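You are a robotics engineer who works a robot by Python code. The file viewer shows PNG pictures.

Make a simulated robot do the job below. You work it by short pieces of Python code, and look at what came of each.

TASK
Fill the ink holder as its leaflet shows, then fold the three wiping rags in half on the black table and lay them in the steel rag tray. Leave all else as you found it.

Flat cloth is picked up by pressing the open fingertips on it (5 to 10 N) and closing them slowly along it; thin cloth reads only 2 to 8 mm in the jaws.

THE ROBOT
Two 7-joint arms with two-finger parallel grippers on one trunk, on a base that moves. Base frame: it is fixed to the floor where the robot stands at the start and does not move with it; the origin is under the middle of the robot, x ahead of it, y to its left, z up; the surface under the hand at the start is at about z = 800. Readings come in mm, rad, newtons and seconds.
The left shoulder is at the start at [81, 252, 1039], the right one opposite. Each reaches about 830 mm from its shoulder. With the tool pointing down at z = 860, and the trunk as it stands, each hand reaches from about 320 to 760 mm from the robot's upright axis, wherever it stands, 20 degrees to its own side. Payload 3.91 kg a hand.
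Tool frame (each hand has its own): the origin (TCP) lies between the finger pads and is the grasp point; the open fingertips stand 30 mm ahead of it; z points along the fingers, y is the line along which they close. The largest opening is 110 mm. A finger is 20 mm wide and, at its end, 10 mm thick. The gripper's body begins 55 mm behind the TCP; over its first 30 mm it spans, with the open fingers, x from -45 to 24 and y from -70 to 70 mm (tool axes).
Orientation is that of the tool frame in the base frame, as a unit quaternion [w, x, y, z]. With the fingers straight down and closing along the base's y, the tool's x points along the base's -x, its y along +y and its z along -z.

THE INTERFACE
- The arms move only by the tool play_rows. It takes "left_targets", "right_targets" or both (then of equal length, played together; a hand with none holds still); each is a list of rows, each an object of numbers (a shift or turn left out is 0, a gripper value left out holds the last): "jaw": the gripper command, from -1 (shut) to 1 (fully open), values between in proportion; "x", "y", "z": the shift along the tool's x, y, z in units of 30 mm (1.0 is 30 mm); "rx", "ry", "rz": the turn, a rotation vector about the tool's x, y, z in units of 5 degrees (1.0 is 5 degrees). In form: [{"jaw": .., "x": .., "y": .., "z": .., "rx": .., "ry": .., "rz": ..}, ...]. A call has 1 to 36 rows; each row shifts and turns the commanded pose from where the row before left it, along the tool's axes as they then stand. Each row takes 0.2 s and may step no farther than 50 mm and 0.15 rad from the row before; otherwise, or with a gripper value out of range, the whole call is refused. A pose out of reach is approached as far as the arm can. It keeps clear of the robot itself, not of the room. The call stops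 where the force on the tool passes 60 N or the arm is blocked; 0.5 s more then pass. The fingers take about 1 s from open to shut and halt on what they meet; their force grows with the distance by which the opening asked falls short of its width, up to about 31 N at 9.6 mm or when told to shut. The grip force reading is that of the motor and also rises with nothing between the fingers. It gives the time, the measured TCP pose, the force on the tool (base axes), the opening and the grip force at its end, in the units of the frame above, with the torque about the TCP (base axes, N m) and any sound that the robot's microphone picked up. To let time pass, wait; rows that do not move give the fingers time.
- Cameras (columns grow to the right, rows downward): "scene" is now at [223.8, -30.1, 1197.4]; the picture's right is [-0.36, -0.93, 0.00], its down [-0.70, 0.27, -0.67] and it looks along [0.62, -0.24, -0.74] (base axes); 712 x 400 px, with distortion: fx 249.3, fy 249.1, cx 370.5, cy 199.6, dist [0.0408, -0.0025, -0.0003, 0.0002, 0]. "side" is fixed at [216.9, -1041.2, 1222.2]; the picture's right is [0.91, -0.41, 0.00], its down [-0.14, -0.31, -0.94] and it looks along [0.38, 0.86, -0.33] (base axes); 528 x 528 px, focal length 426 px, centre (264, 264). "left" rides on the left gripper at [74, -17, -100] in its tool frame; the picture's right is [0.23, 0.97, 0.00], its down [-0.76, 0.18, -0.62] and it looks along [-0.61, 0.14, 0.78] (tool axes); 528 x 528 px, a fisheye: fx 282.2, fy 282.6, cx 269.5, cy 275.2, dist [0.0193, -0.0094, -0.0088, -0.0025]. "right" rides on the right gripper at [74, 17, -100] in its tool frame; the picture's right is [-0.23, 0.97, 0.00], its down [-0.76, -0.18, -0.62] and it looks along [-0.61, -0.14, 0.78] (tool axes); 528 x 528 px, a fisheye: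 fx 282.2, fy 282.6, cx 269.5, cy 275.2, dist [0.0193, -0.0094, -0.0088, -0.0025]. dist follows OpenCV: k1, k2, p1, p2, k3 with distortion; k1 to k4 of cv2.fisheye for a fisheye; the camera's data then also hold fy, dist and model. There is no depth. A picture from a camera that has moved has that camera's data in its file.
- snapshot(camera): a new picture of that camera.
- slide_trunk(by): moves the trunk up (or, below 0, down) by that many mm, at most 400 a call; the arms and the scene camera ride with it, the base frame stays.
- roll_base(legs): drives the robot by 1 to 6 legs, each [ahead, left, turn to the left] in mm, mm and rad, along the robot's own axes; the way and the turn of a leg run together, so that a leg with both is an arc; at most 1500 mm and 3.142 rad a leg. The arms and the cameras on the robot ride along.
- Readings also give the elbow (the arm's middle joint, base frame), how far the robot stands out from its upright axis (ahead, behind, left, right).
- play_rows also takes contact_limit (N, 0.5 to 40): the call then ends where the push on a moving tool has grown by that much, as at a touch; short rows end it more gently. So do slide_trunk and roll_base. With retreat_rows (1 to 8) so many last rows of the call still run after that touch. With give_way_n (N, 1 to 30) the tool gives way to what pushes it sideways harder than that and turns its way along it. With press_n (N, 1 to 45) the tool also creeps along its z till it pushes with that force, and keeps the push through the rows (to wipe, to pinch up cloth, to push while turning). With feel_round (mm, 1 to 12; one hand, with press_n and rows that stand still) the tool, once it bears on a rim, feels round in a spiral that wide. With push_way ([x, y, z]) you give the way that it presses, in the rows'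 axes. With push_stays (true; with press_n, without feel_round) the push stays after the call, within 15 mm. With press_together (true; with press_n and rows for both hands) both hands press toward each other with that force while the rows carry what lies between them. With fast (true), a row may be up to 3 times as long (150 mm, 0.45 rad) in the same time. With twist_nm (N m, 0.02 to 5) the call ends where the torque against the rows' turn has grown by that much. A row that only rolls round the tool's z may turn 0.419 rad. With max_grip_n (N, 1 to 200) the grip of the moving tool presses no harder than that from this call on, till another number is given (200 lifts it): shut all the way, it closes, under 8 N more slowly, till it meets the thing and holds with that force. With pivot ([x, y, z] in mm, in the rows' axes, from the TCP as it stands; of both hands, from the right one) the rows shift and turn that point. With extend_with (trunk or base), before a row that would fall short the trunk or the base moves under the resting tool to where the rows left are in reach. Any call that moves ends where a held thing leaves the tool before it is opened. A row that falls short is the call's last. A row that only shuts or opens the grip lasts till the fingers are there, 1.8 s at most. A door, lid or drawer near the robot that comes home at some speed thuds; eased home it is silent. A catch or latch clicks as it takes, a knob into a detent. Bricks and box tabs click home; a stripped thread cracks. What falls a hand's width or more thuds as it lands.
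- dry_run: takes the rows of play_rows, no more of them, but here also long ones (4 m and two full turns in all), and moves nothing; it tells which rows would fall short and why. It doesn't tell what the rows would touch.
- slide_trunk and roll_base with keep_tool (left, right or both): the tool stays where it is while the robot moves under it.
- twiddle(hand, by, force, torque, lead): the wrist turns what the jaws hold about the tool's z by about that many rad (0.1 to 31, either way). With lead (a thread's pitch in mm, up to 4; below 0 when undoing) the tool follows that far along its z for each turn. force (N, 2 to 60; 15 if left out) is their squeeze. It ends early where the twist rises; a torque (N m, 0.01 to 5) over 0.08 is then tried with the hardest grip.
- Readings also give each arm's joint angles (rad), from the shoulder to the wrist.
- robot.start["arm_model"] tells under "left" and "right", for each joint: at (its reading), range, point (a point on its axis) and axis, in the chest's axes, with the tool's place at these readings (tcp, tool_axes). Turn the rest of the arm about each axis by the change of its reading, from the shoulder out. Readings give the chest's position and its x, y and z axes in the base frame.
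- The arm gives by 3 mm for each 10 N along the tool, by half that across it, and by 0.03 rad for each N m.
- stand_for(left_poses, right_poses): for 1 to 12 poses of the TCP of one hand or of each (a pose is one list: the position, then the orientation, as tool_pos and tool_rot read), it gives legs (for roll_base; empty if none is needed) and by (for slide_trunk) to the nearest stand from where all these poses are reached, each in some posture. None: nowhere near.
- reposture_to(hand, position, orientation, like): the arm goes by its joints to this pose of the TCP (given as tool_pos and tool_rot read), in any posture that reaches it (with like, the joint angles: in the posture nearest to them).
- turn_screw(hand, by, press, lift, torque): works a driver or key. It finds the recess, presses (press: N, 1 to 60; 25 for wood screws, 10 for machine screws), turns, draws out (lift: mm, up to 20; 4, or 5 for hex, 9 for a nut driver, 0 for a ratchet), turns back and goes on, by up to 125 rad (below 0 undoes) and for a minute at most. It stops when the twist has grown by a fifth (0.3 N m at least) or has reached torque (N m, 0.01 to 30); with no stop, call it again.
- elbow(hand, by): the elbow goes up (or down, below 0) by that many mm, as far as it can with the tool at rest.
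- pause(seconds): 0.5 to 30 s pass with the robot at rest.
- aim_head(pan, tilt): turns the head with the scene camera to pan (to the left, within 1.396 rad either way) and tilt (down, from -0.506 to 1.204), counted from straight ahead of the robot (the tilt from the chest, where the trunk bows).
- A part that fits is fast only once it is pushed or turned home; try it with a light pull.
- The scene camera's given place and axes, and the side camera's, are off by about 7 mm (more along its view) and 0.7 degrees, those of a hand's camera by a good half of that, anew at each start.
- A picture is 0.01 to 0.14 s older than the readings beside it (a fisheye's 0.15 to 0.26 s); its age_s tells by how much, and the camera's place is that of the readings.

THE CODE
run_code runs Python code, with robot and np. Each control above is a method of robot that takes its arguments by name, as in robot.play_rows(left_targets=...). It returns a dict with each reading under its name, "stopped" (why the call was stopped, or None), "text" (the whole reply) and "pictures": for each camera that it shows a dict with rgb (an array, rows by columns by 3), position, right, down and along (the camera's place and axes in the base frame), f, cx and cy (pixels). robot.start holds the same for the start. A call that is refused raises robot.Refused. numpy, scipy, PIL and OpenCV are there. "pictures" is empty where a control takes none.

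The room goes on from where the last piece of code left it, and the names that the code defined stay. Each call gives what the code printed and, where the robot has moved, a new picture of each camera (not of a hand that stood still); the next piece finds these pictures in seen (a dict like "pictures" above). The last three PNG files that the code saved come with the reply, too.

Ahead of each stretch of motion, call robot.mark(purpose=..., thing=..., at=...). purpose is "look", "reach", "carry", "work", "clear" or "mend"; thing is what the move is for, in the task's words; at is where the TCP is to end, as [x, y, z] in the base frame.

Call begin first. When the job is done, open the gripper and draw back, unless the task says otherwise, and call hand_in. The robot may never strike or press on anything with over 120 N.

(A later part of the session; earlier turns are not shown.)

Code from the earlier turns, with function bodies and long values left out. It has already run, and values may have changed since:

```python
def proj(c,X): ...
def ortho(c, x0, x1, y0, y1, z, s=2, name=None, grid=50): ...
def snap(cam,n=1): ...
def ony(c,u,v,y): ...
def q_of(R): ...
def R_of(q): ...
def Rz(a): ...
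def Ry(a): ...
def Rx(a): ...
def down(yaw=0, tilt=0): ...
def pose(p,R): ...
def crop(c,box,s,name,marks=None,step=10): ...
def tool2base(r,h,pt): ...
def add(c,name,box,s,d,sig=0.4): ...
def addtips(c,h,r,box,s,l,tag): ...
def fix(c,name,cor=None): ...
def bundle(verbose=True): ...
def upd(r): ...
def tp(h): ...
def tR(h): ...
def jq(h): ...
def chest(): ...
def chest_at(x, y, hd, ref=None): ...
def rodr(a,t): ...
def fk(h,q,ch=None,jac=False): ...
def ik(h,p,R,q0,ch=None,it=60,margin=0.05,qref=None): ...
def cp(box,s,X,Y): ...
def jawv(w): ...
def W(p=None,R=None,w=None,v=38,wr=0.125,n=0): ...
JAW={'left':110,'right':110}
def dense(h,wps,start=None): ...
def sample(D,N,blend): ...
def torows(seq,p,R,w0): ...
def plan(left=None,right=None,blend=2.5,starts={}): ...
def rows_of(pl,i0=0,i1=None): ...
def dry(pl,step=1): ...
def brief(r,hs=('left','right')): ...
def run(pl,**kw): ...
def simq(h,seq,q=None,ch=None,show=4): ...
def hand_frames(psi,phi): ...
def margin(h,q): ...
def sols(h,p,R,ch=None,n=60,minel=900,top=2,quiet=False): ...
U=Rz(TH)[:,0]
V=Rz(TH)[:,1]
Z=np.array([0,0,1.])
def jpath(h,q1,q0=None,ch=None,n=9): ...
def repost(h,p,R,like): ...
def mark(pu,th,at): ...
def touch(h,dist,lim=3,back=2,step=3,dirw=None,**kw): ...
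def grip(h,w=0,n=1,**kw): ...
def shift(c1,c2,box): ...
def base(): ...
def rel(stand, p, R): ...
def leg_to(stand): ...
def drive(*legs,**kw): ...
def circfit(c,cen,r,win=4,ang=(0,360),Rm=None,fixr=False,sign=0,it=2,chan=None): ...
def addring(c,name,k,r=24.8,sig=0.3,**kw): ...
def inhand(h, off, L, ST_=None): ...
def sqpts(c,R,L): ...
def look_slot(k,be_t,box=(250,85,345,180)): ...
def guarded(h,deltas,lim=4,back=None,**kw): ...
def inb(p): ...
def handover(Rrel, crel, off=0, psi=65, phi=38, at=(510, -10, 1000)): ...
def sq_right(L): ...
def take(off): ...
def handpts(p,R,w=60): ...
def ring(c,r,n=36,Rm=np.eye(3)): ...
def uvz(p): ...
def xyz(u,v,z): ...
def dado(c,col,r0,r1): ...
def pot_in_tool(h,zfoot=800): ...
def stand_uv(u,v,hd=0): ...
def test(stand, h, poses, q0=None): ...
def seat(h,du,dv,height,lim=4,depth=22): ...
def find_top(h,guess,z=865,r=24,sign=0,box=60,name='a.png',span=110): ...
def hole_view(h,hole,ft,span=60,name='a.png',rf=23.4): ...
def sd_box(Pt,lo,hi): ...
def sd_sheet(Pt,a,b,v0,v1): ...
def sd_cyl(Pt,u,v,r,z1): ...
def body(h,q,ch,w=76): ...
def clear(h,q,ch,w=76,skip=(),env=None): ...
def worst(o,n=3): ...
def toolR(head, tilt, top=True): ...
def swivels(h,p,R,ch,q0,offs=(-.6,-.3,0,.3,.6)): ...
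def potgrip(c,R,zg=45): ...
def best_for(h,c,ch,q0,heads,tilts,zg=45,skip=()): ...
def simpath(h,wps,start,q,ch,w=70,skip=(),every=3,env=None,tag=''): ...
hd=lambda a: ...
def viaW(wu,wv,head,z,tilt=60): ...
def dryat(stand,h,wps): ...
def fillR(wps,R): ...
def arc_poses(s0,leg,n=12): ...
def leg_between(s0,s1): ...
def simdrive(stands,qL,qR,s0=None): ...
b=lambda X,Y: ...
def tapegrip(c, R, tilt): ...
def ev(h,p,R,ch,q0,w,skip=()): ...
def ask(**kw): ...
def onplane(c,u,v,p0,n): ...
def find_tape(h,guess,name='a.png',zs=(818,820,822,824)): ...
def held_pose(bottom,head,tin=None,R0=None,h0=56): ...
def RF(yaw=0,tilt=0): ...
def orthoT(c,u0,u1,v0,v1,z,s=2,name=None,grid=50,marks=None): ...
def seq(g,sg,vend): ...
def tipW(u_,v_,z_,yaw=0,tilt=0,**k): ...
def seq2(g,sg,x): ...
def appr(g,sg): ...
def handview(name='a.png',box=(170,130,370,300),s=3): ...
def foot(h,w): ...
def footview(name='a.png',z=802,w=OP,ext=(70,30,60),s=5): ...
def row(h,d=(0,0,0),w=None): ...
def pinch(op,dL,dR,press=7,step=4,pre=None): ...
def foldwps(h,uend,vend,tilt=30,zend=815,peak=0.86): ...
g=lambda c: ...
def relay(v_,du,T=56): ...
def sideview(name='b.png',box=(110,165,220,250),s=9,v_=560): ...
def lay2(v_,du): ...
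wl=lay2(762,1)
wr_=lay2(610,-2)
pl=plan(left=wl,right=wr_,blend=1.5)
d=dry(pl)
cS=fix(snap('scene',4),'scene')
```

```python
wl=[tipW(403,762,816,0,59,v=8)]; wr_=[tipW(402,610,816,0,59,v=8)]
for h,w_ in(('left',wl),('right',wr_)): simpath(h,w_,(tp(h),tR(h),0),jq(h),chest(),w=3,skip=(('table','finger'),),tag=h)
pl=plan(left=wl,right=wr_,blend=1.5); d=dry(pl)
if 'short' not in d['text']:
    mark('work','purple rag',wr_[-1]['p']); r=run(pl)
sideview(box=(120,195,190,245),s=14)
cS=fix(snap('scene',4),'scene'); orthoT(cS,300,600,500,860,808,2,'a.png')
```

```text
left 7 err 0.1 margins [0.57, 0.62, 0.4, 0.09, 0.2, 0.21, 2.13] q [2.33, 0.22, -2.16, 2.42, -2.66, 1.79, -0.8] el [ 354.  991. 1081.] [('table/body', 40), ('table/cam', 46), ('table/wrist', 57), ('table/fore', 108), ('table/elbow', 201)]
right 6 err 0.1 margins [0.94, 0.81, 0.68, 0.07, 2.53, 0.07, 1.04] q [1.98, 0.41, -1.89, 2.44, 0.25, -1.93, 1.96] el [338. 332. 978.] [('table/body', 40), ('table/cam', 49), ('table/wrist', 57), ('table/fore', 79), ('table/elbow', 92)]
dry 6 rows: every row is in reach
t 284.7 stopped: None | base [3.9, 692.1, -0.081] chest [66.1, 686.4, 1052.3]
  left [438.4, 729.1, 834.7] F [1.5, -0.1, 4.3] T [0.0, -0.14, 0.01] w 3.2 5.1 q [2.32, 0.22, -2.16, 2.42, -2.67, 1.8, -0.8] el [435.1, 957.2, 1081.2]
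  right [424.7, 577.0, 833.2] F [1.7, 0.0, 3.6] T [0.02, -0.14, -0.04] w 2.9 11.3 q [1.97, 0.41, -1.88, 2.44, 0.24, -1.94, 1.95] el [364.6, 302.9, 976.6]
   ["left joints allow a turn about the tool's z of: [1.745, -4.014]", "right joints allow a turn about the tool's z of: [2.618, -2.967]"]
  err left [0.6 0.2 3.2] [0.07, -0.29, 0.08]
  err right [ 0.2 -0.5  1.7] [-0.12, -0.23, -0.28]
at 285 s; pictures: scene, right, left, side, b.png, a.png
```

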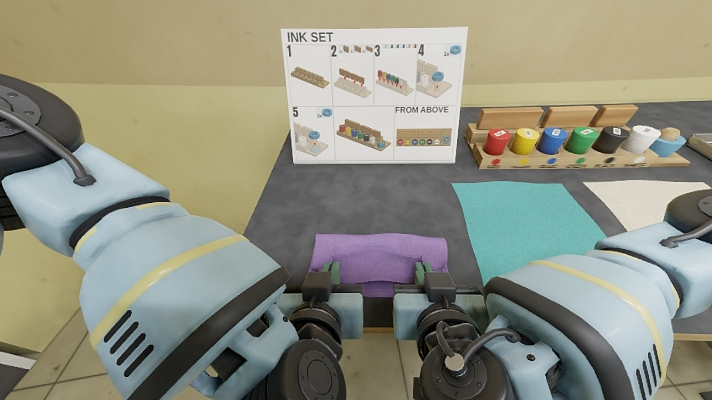

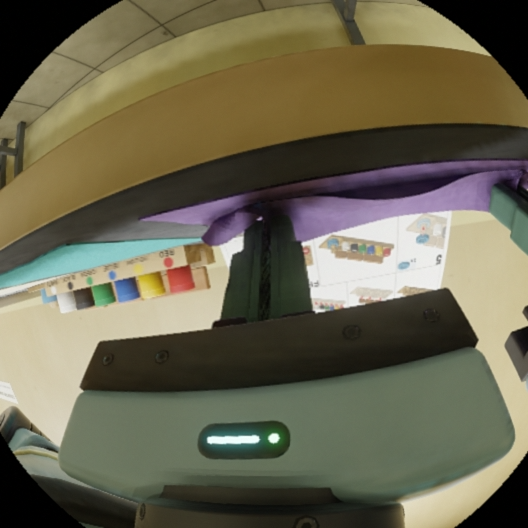

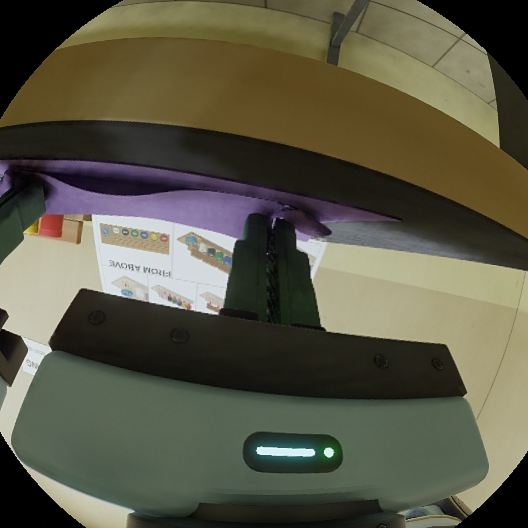

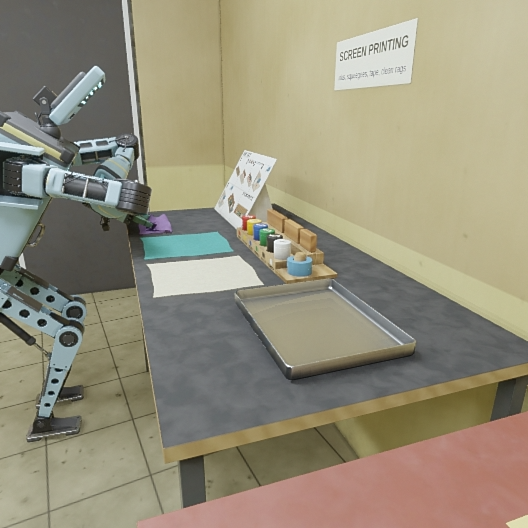

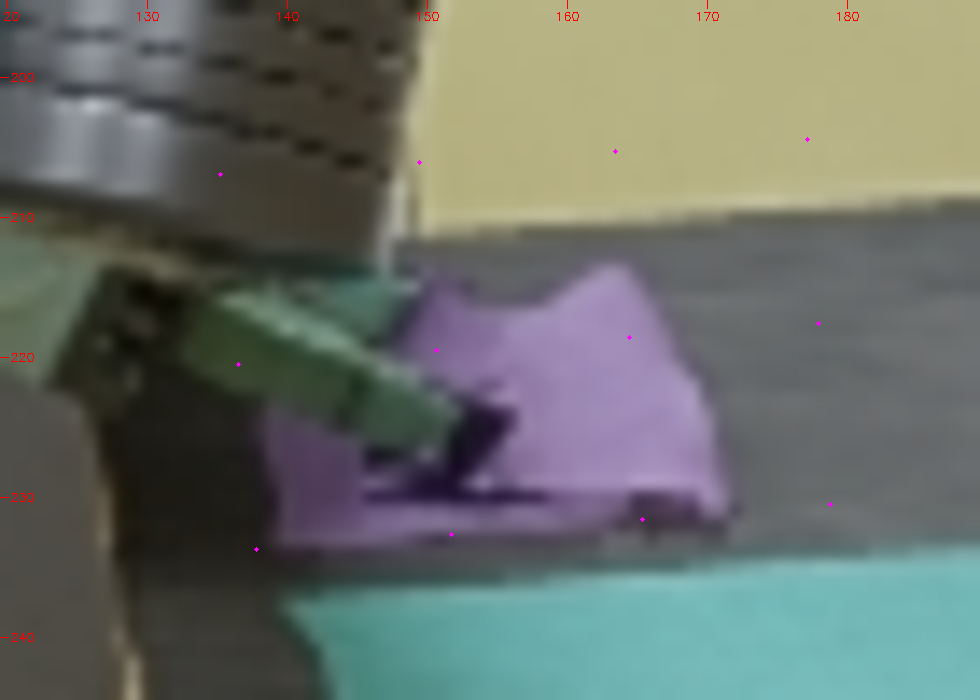

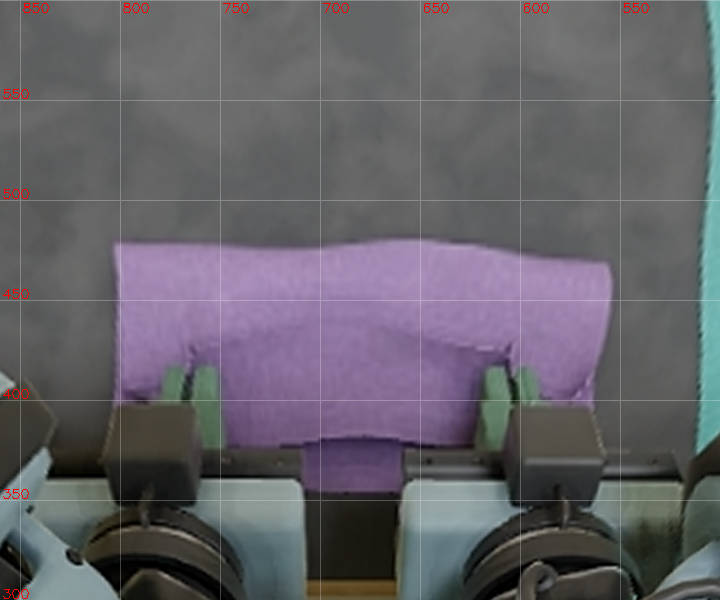

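```python
def relw(v_,sg): return [tipW(398,v_+sg*20,823,0,59,w=44,v=8),tipW(392,v_+sg*45,850,0,48,v=18),tipW(440,v_+sg*60,880,0,20,v=25)]
wl=relw(762,1); wr_=relw(610,-1)
for h,w_ in(('left',wl),('right',wr_)): simpath(h,w_,(tp(h),tR(h),0),jq(h),chest(),w=44,skip=(('table','finger'),),tag=h)
pl=plan(left=wl,right=wr_,blend=1.5); d=dry(pl)
if 'short' not in d['text']:
    mark('clear','purple rag',wr_[-1]['p']); r=run(pl)
sideview(box=(120,195,190,245),s=14)
cS=fix(snap('scene',4),'scene'); orthoT(cS,300,600,500,860,806,2.5,'a.png')
```

```text
left 12 err 16.3 margins [0.56, 0.63, 0.39, 0.05, 0.19, 0.21, 1.35] q [2.41, 0.66, -1.71, 2.14, -1.74, 1.45, -1.65] el [ 299. 1123. 1108.] [('table/body', 43), ('table/cam', 49), ('table/wrist', 60), ('table/fore', 110), ('table/elbow', 203)]
right 12 err 20.6 margins [0.56, 0.82, 0.67, 0.05, 1.46, 0.06, 1.0] q [2.41, 0.69, -1.71, 2.15, 1.4, -1.45, 1.48] el [ 296.  250. 1107.] [('table/body', 41), ('table/cam', 50), ('table/wrist', 59), ('table/fore', 79), ('table/elbow', 91)]
dry 11 rows: left hand would fall short: row 5 (row 5: joint 4 at its end (1 is at the shoulder); short by 8.0 mm and 0.035 rad; another posture of the arm reaches the last pose; with extend_with the robot looks for a place from which the rows are in reach)
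right hand would fall short: row 5, 6 (row 5: joint 4 at its end (1 is at the shoulder); short by 18.0 mm and 0.07 rad; another posture of the arm reaches the last pose; with extend_with the robot looks for a place from which the rows are in reach)
at 285 s; pictures: scene, side, b.png, a.png
```

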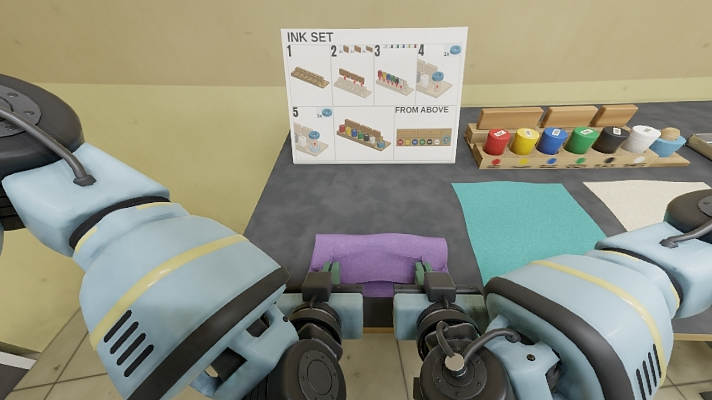

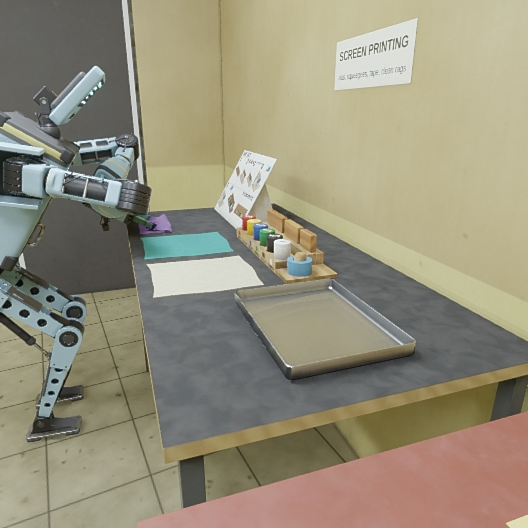

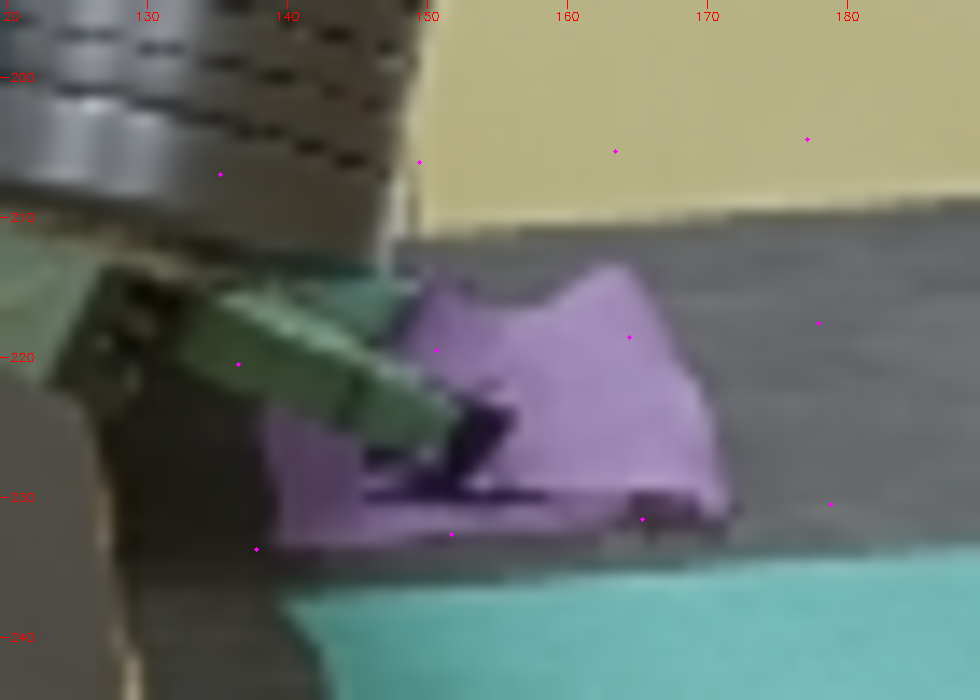

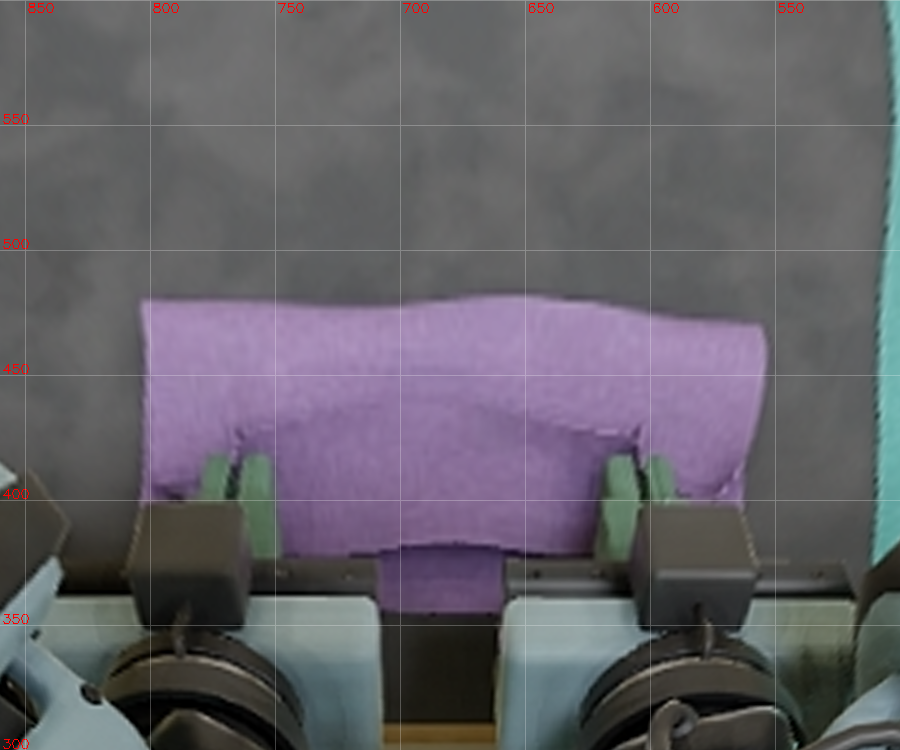

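```python
def relw(v_,sg): return [tipW(400,v_+sg*16,824,0,55,w=44,v=8,wr=.05),tipW(402,v_+sg*26,850,0,40,v=18,wr=.1),tipW(440,v_+sg*45,875,0,15,v=25)]
wl=relw(762,1); wr_=relw(610,-1)
for h,w_ in(('left',wl),('right',wr_)): simpath(h,w_,(tp(h),tR(h),0),jq(h),chest(),w=44,skip=(('table','finger'),),tag=h)
pl=plan(left=wl,right=wr_,blend=1.5); d=dry(pl)
if 'short' not in d['text']:
    mark('clear','purple rag',wr_[-1]['p']); r=run(pl)
sideview(box=(120,195,190,245),s=14)
cS=fix(snap('scene',4),'scene'); orthoT(cS,300,600,500,860,806,2.5,'a.png')
```

```text
left 11 err 0.8 margins [0.42, 0.63, 0.41, 0.05, 0.21, 0.22, 1.32] q [2.54, 0.58, -1.87, 2.05, -1.58, 1.32, -1.68] el [ 302. 1099. 1145.] [('table/body', 44), ('table/cam', 50), ('table/wrist', 61), ('table/fore', 111), ('table/elbow', 204)]
right 11 err 5.3 margins [0.8, 0.82, 0.69, 0.05, 1.47, 0.07, 1.05] q [2.17, 0.63, -1.44, 2.06, 1.39, -1.65, 1.42] el [ 314.  266. 1050.] [('table/body', 42), ('table/cam', 50), ('table/wrist', 60), ('table/fore', 80), ('table/elbow', 91)]
dry 10 rows: every row is in reach
t 287.2 stopped: None | base [3.8, 692.1, -0.081] chest [66.2, 686.4, 1052.1]
  left [494.1, 768.7, 900.1] F [0.3, 0.1, 0.1] T [0.02, -0.01, -0.02] w 43.6 0.1 q [2.53, 0.57, -1.87, 2.06, -1.59, 1.31, -1.68] el [390.4, 1069.1, 1143.3]
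  right [476.4, 528.5, 900.1] F [-0.3, -0.4, -0.3] T [0.01, -0.01, 0.03] w 44.3 0.1 q [2.14, 0.63, -1.41, 2.07, 1.37, -1.67, 1.41] el [335.9, 239.3, 1038.7]
   ["left joints allow a turn about the tool's z of: [1.222, -4.538]", "right joints allow a turn about the tool's z of: [1.571, -4.363]"]
  err left [-2.1 -0.6 -3.9] [-0.04, 0.28, -0.21]
  err right [-0.2  0.4 -3.9] [0.35, 0.27, 0.3]
at 287 s; pictures: scene, right, left, side, b.png, a.png
```

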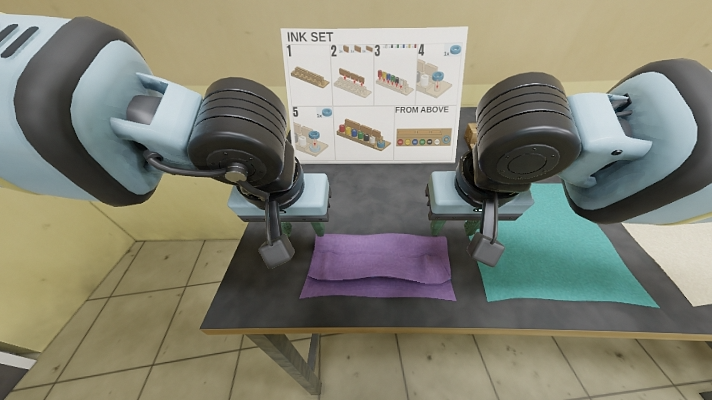

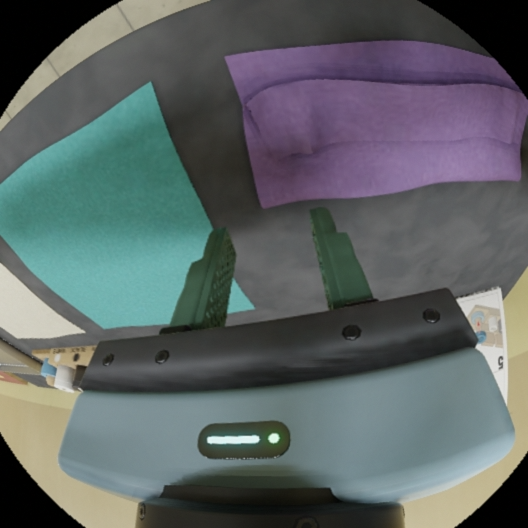

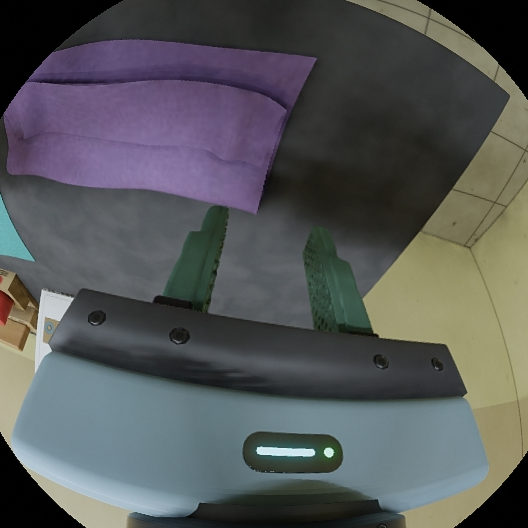

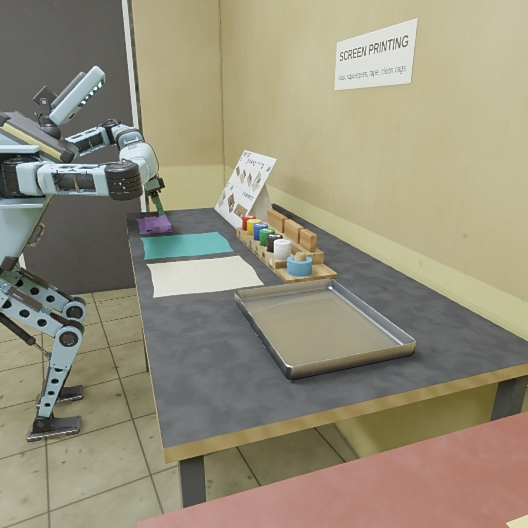

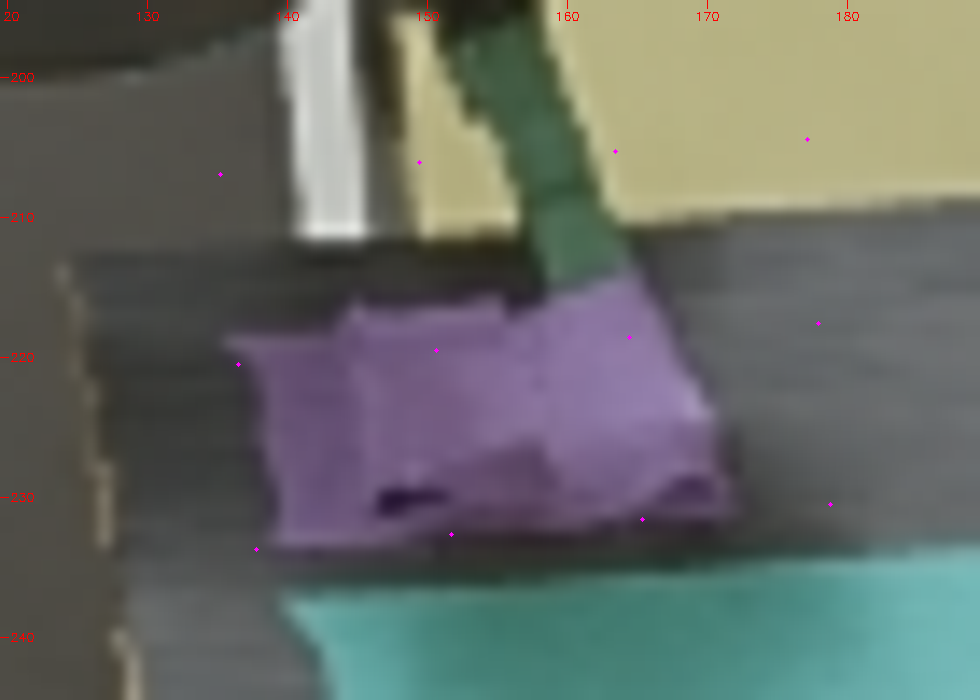

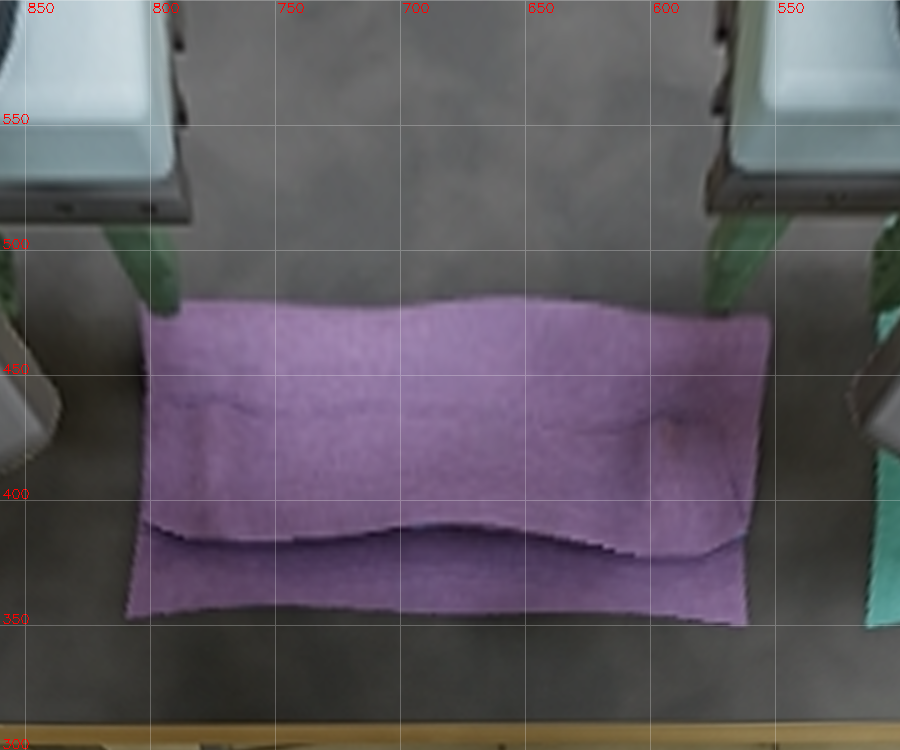

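```python
OP=44
wl=[tipW(468,785,850,70,0,w=OP),tipW(474,775,822,90,0,v=14)]
wr_=[tipW(464,575,850,70,0,w=OP),tipW(470,581,822,90,0,v=14)]
for h,w_ in(('left',wl),('right',wr_)):
    q1,st,_=simpath(h,w_,(tp(h),tR(h),44),jq(h),chest(),w=44,skip=(('table','finger'),),tag=h)
    v_=uvz(w_[-1]['p'])[1]
    simpath(h,[tipW(474,v_,805,90),tipW(580,v_,955,90,10),tipW(420,v_,815,90,20)],st,q1,chest(),w=4,skip=(('table','finger'),),tag='  lay')
pl=plan(left=wl,right=wr_,blend=2); d=dry(pl)
if 'short' not in d['text']:
    mark('mend','purple rag',xyz(470,581,834)); r=run(pl)
ims=footview(z=806,ext=(70,40,50),s=5)
```

```text
left 16 err 0.2 margins [0.43, 0.79, 0.64, 0.46, 1.28, 0.63, 1.34] q [2.42, 0.39, -1.92, 1.66, -1.34, 1.31, -0.38] el [ 336. 1041. 1115.] [('table/body', 105), ('table/wrist', 129), ('table/cam', 135), ('table/fore', 186), ('leaf/finger', 202)]
  lay 14 err 0.2 margins [0.4, 0.7, 0.53, 0.37, 1.06, 0.58, 2.41] q [2.54, 0.43, -2.04, 2.14, -1.8, 1.18, 0.18] el [ 322. 1057. 1146.] [('table/body', 74), ('table/wrist', 112), ('table/cam', 126), ('table/fore', 166), ('leaf/finger', 182)]
right 16 err 0.2 margins [0.83, 0.9, 1.08, 0.45, 1.3, 0.34, 1.62] q [2.09, 0.5, -1.48, 1.71, 1.52, -1.63, -0.36] el [ 334.  305. 1024.] [('table/body', 105), ('table/wrist', 128), ('table/cam', 135), ('table/elbow', 139), ('table/fore', 156)]
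  lay 14 err 0.2 margins [0.69, 0.78, 1.0, 0.33, 1.34, 0.31, 2.43] q [2.09, 0.61, -1.57, 2.19, 1.16, -1.58, 0.01] el [ 318.  273. 1023.] [('table/body', 74), ('table/wrist', 112), ('table/cam', 114), ('table/elbow', 137), ('table/fore', 144)]
dry 15 rows: every row is in reach
t 290.5 stopped: None | base [3.9, 692.1, -0.081] chest [67.6, 686.1, 1052.8]
  left [537.1, 732.9, 850.7] F [-0.7, 0.5, 0.0] T [-0.02, 0.01, -0.02] w 43.6 0.2 q [2.41, 0.39, -1.92, 1.65, -1.34, 1.31, -0.38] el [422.1, 1009.0, 1112.9]
  right [515.7, 539.3, 854.2] F [0.1, 0.0, -0.2] T [0.04, -0.03, -0.01] w 44.3 0.0 q [2.09, 0.5, -1.48, 1.71, 1.52, -1.65, -0.35] el [358.1, 275.4, 1023.5]
   ["left joints allow a turn about the tool's z of: [2.618, -3.665]", "right joints allow a turn about the tool's z of: [3.316, -2.618]"]
  err left [ 1.8 -1.1 -1.3] [-0.08, 0.08, 0.19]
  err right [ 0.1 -1.7  2.2] [-0.49, 0.02, -0.29]
at 291 s; pictures: scene, right, left, side, a.png
```

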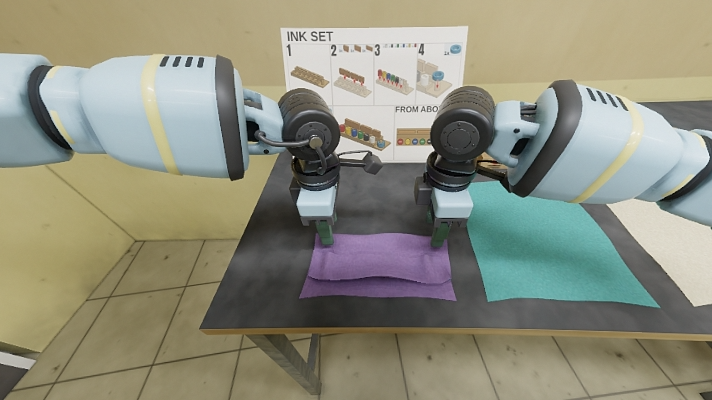

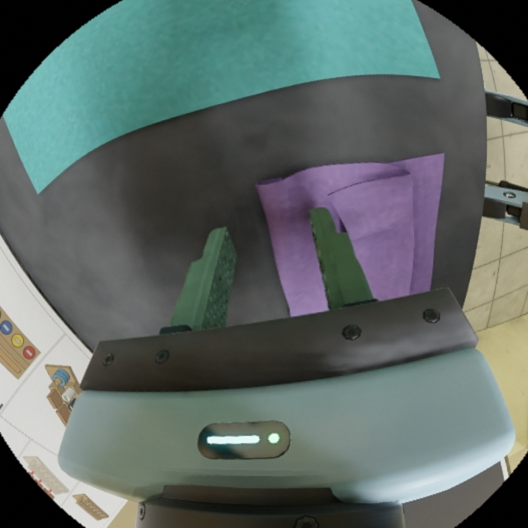

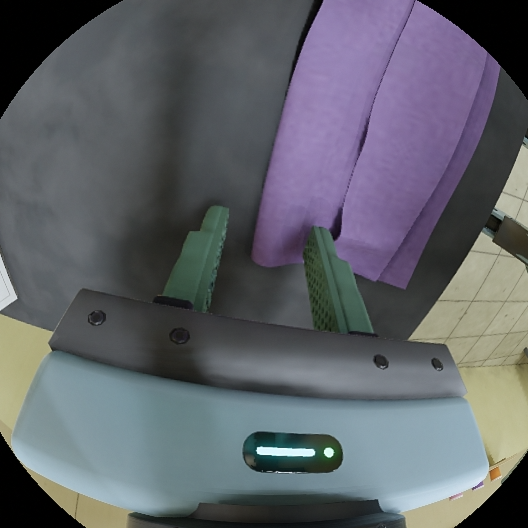

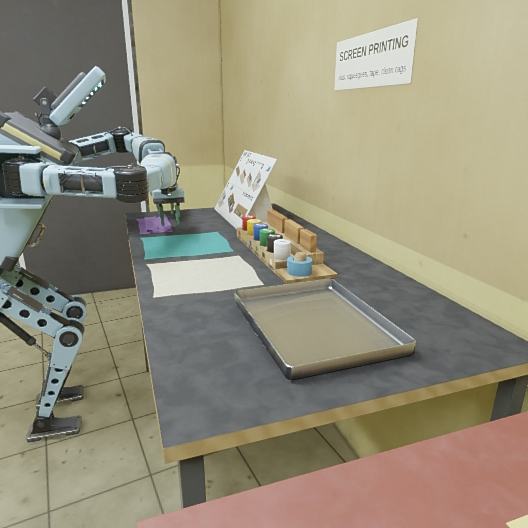

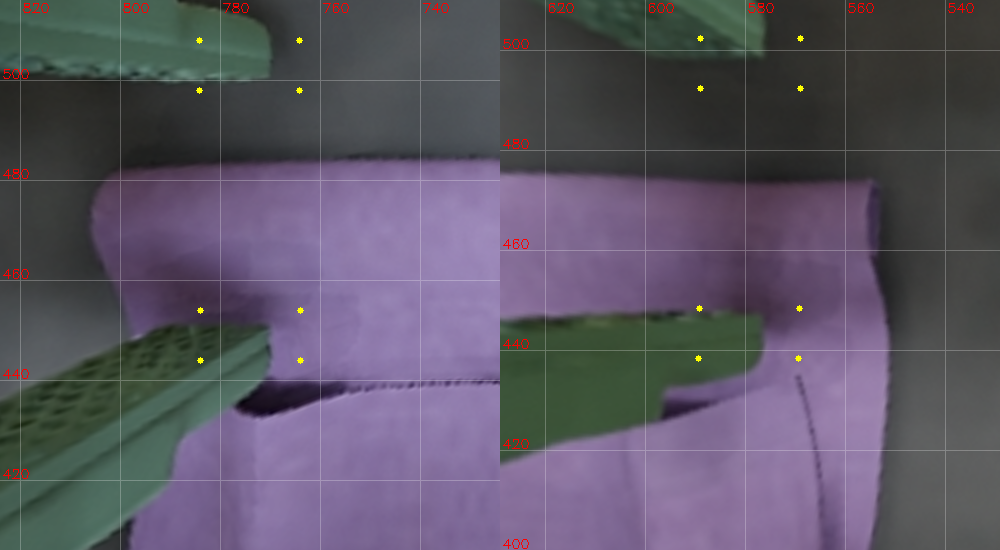

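```python
zl=tp('left')[2]-838; zr=tp('right')[2]-838
pre=([row('left',-Z*zl/2)]*2+[{}]*3,[row('right',(U*2-Z*zr)/2)]*2+[{}]*3)
mark('mend','purple rag',xyz(476,581,834))
r=pinch(OP,U*0,U*5,press=6,step=5.5,pre=pre)
handview(box=(150,120,450,330),s=2.2)
cS=fix(snap('scene',4),'scene'); orthoT(cS,300,600,500,860,806,2.5,'b.png')
```

```text
t 295.2 stopped: None | base [3.9, 692.1, -0.081] chest [65.9, 686.8, 1051.3]
  left [536.0, 733.6, 832.5] F [2.7, -1.0, 4.9] T [-0.02, -0.06, 0.03] w 2.3 30.9 q [2.38, 0.38, -1.93, 1.66, -1.38, 1.28, -0.36] el [422.6, 1008.9, 1103.1]
  right [521.6, 540.8, 832.4] F [-2.6, -1.1, 6.7] T [-0.09, 0.14, -0.02] w 0.2 21.0 q [2.05, 0.49, -1.49, 1.68, 1.48, -1.62, -0.38] el [362.9, 281.3, 1013.7]
   ["left joints allow a turn about the tool's z of: [2.618, -3.665]", "right joints allow a turn about the tool's z of: [3.316, -2.618]"]
[474.8 774.6 832.5] [476.  581.3 832.4]
at 295 s; pictures: scene, right, left, side, a.png, b.png
```

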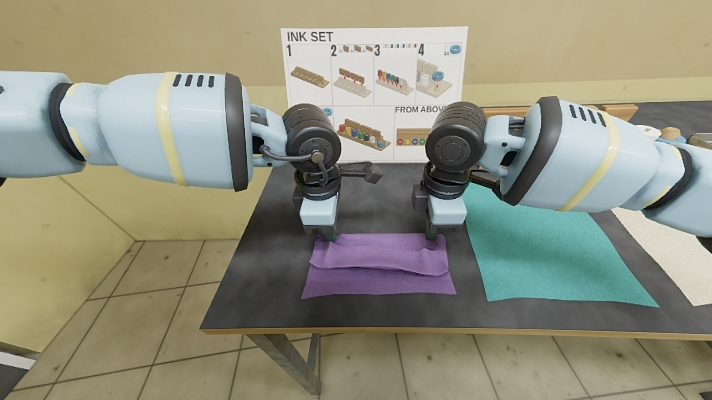

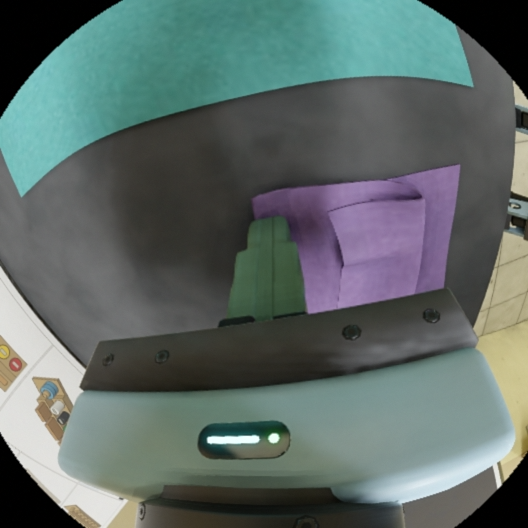

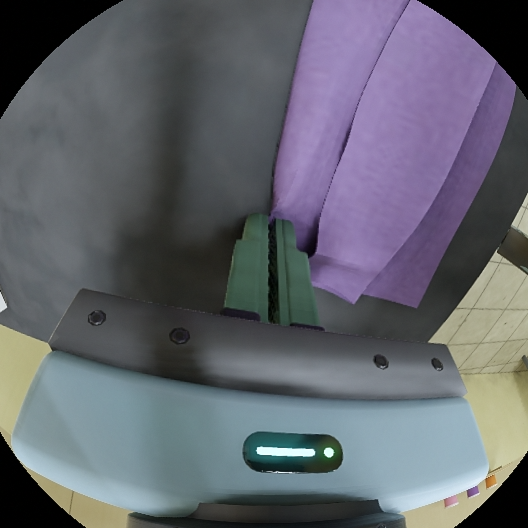

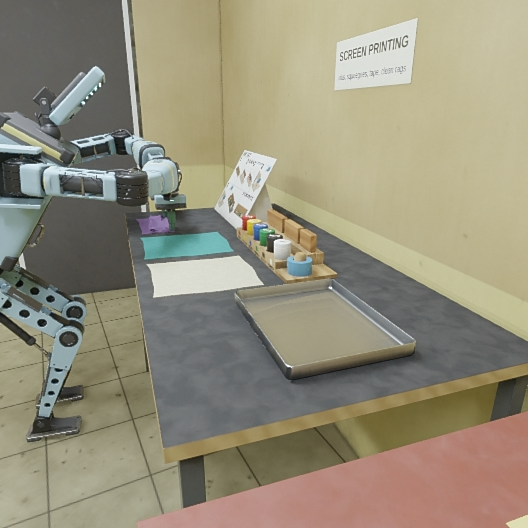

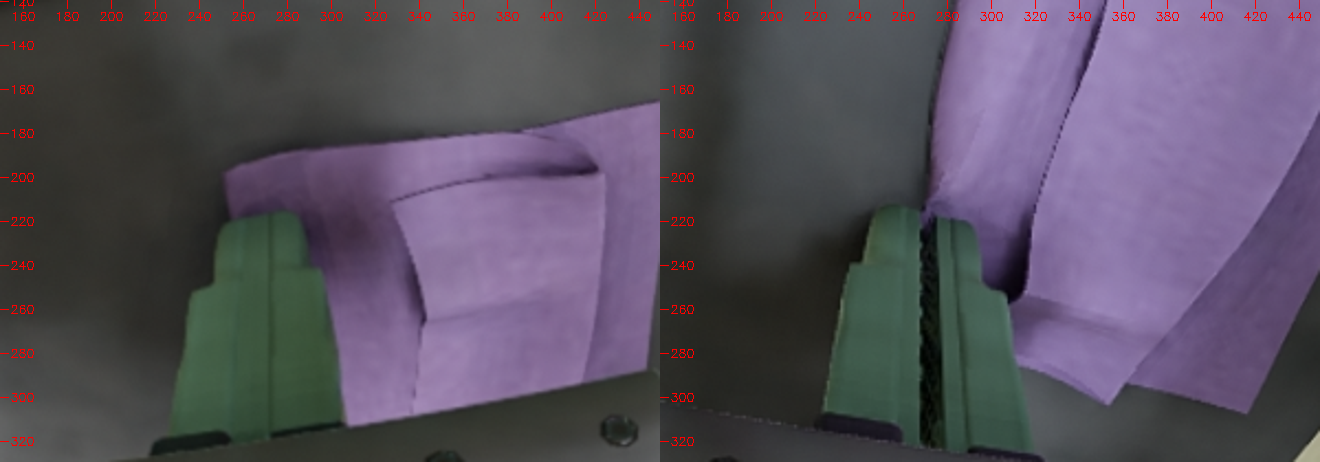

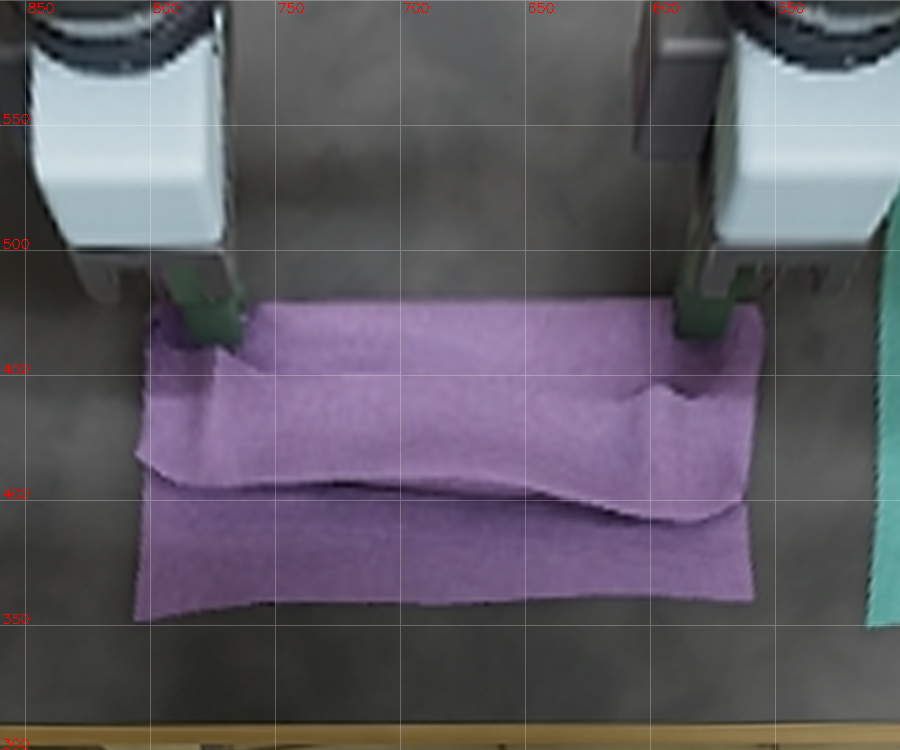

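```python
mark('mend','purple rag',xyz(473,581,832))
pl=plan(right=[tipW(475,581,814,90,0,w=4,v=10),tipW(473,581,816,90,0,w=OP,n=2)],blend=1); r=run(pl)
ims=footview(z=806,ext=(70,40,50),s=5)
```

```text
t 296.5 stopped: None | base [3.9, 692.1, -0.081] chest [66.4, 686.7, 1051.3]
  right [519.5, 538.4, 843.0] F [-0.7, 0.0, 0.7] T [0.01, -0.01, 0.01] w 44.1 0.1 q [2.07, 0.5, -1.48, 1.7, 1.5, -1.64, -0.37] el [360.1, 275.6, 1017.3]
   ["right joints allow a turn about the tool's z of: [3.316, -2.618]"]
  err right [ 1.  -2.3 -3. ] [-0.16, 0.01, -0.13]
at 297 s; pictures: scene, right, side, a.png
```

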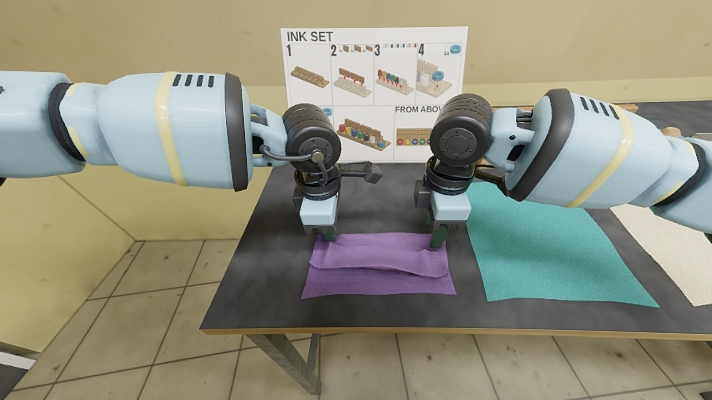

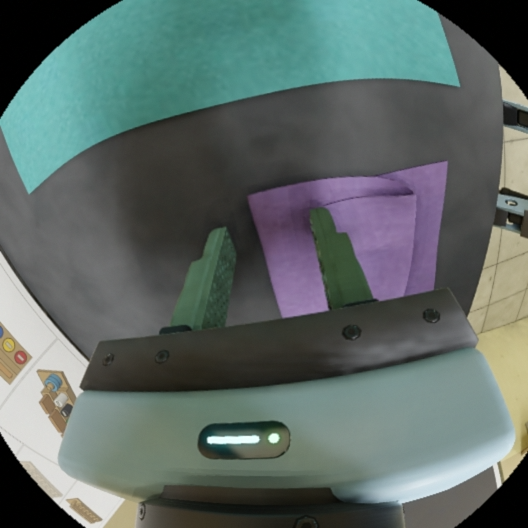

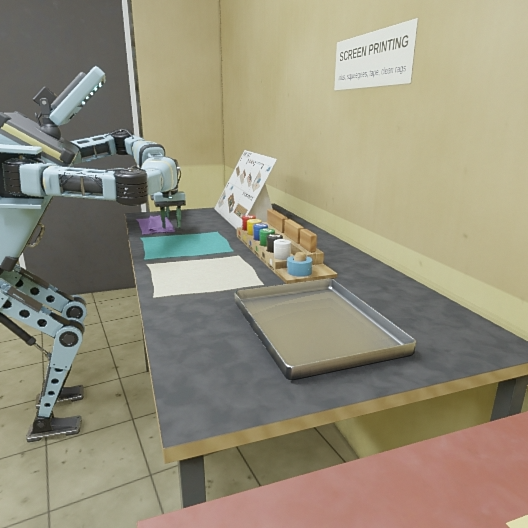

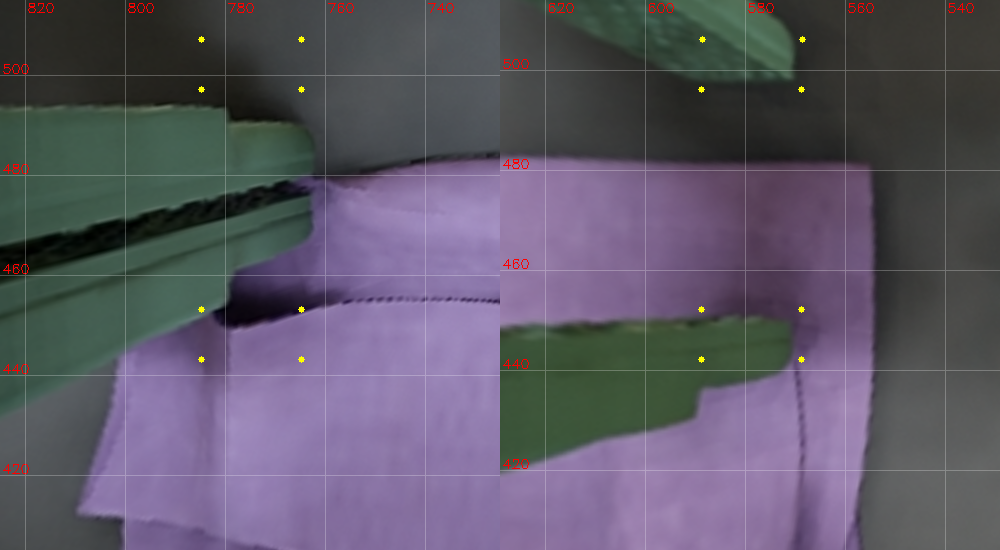

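```python
r=upd(robot.play_rows(right_targets=[row('right',U*4+V*2-Z*4)]+[{}]*6,press_n=8)); brief(r,['right']); print(uvz(tp('right')))
if r['right_wrist_force'][2]>6:
    ws=list(np.arange(OP-4,1,-4))
    r=upd(robot.play_rows(right_targets=[row('right',U*0,w) for w in ws]+[row('right',w=0),{}],press_n=8)); JAW['right']=0; brief(r)
handview(box=(150,120,450,330),s=2.2)
cS=fix(snap('scene',4),'scene'); orthoT(cS,300,600,500,860,806,2.5,'b.png')
```

```text
t 298.1 stopped: None | base [3.9, 692.1, -0.081] chest [66.0, 686.8, 1051.3]
  right [524.4, 540.6, 833.2] F [-0.2, -1.1, 7.9] T [-0.07, 0.22, 0.04] w 44.1 0.0 q [2.05, 0.48, -1.48, 1.67, 1.48, -1.62, -0.39] el [360.9, 280.7, 1009.2]
   ["right joints allow a turn about the tool's z of: [3.316, -2.618]"]
[478.8 581.3 833.2]
t 306.5 stopped: None | base [3.9, 692.1, -0.081] chest [66.0, 686.9, 1051.3]
  left [536.0, 733.6, 832.5] F [2.5, -3.0, 5.1] T [-0.06, -0.03, 0.03] w 2.2 30.9 q [2.38, 0.38, -1.93, 1.66, -1.38, 1.28, -0.36] el [422.4, 1009.6, 1103.6]
  right [524.5, 540.9, 833.5] F [-0.5, 0.5, 7.4] T [0.03, 0.05, -0.02] w 2.2 13.6 q [2.04, 0.49, -1.48, 1.68, 1.48, -1.62, -0.38] el [357.5, 281.3, 1010.4]
   ["right joints allow a turn about the tool's z of: [3.316, -2.618]"]
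at 307 s; pictures: scene, right, side, a.png, b.png
```

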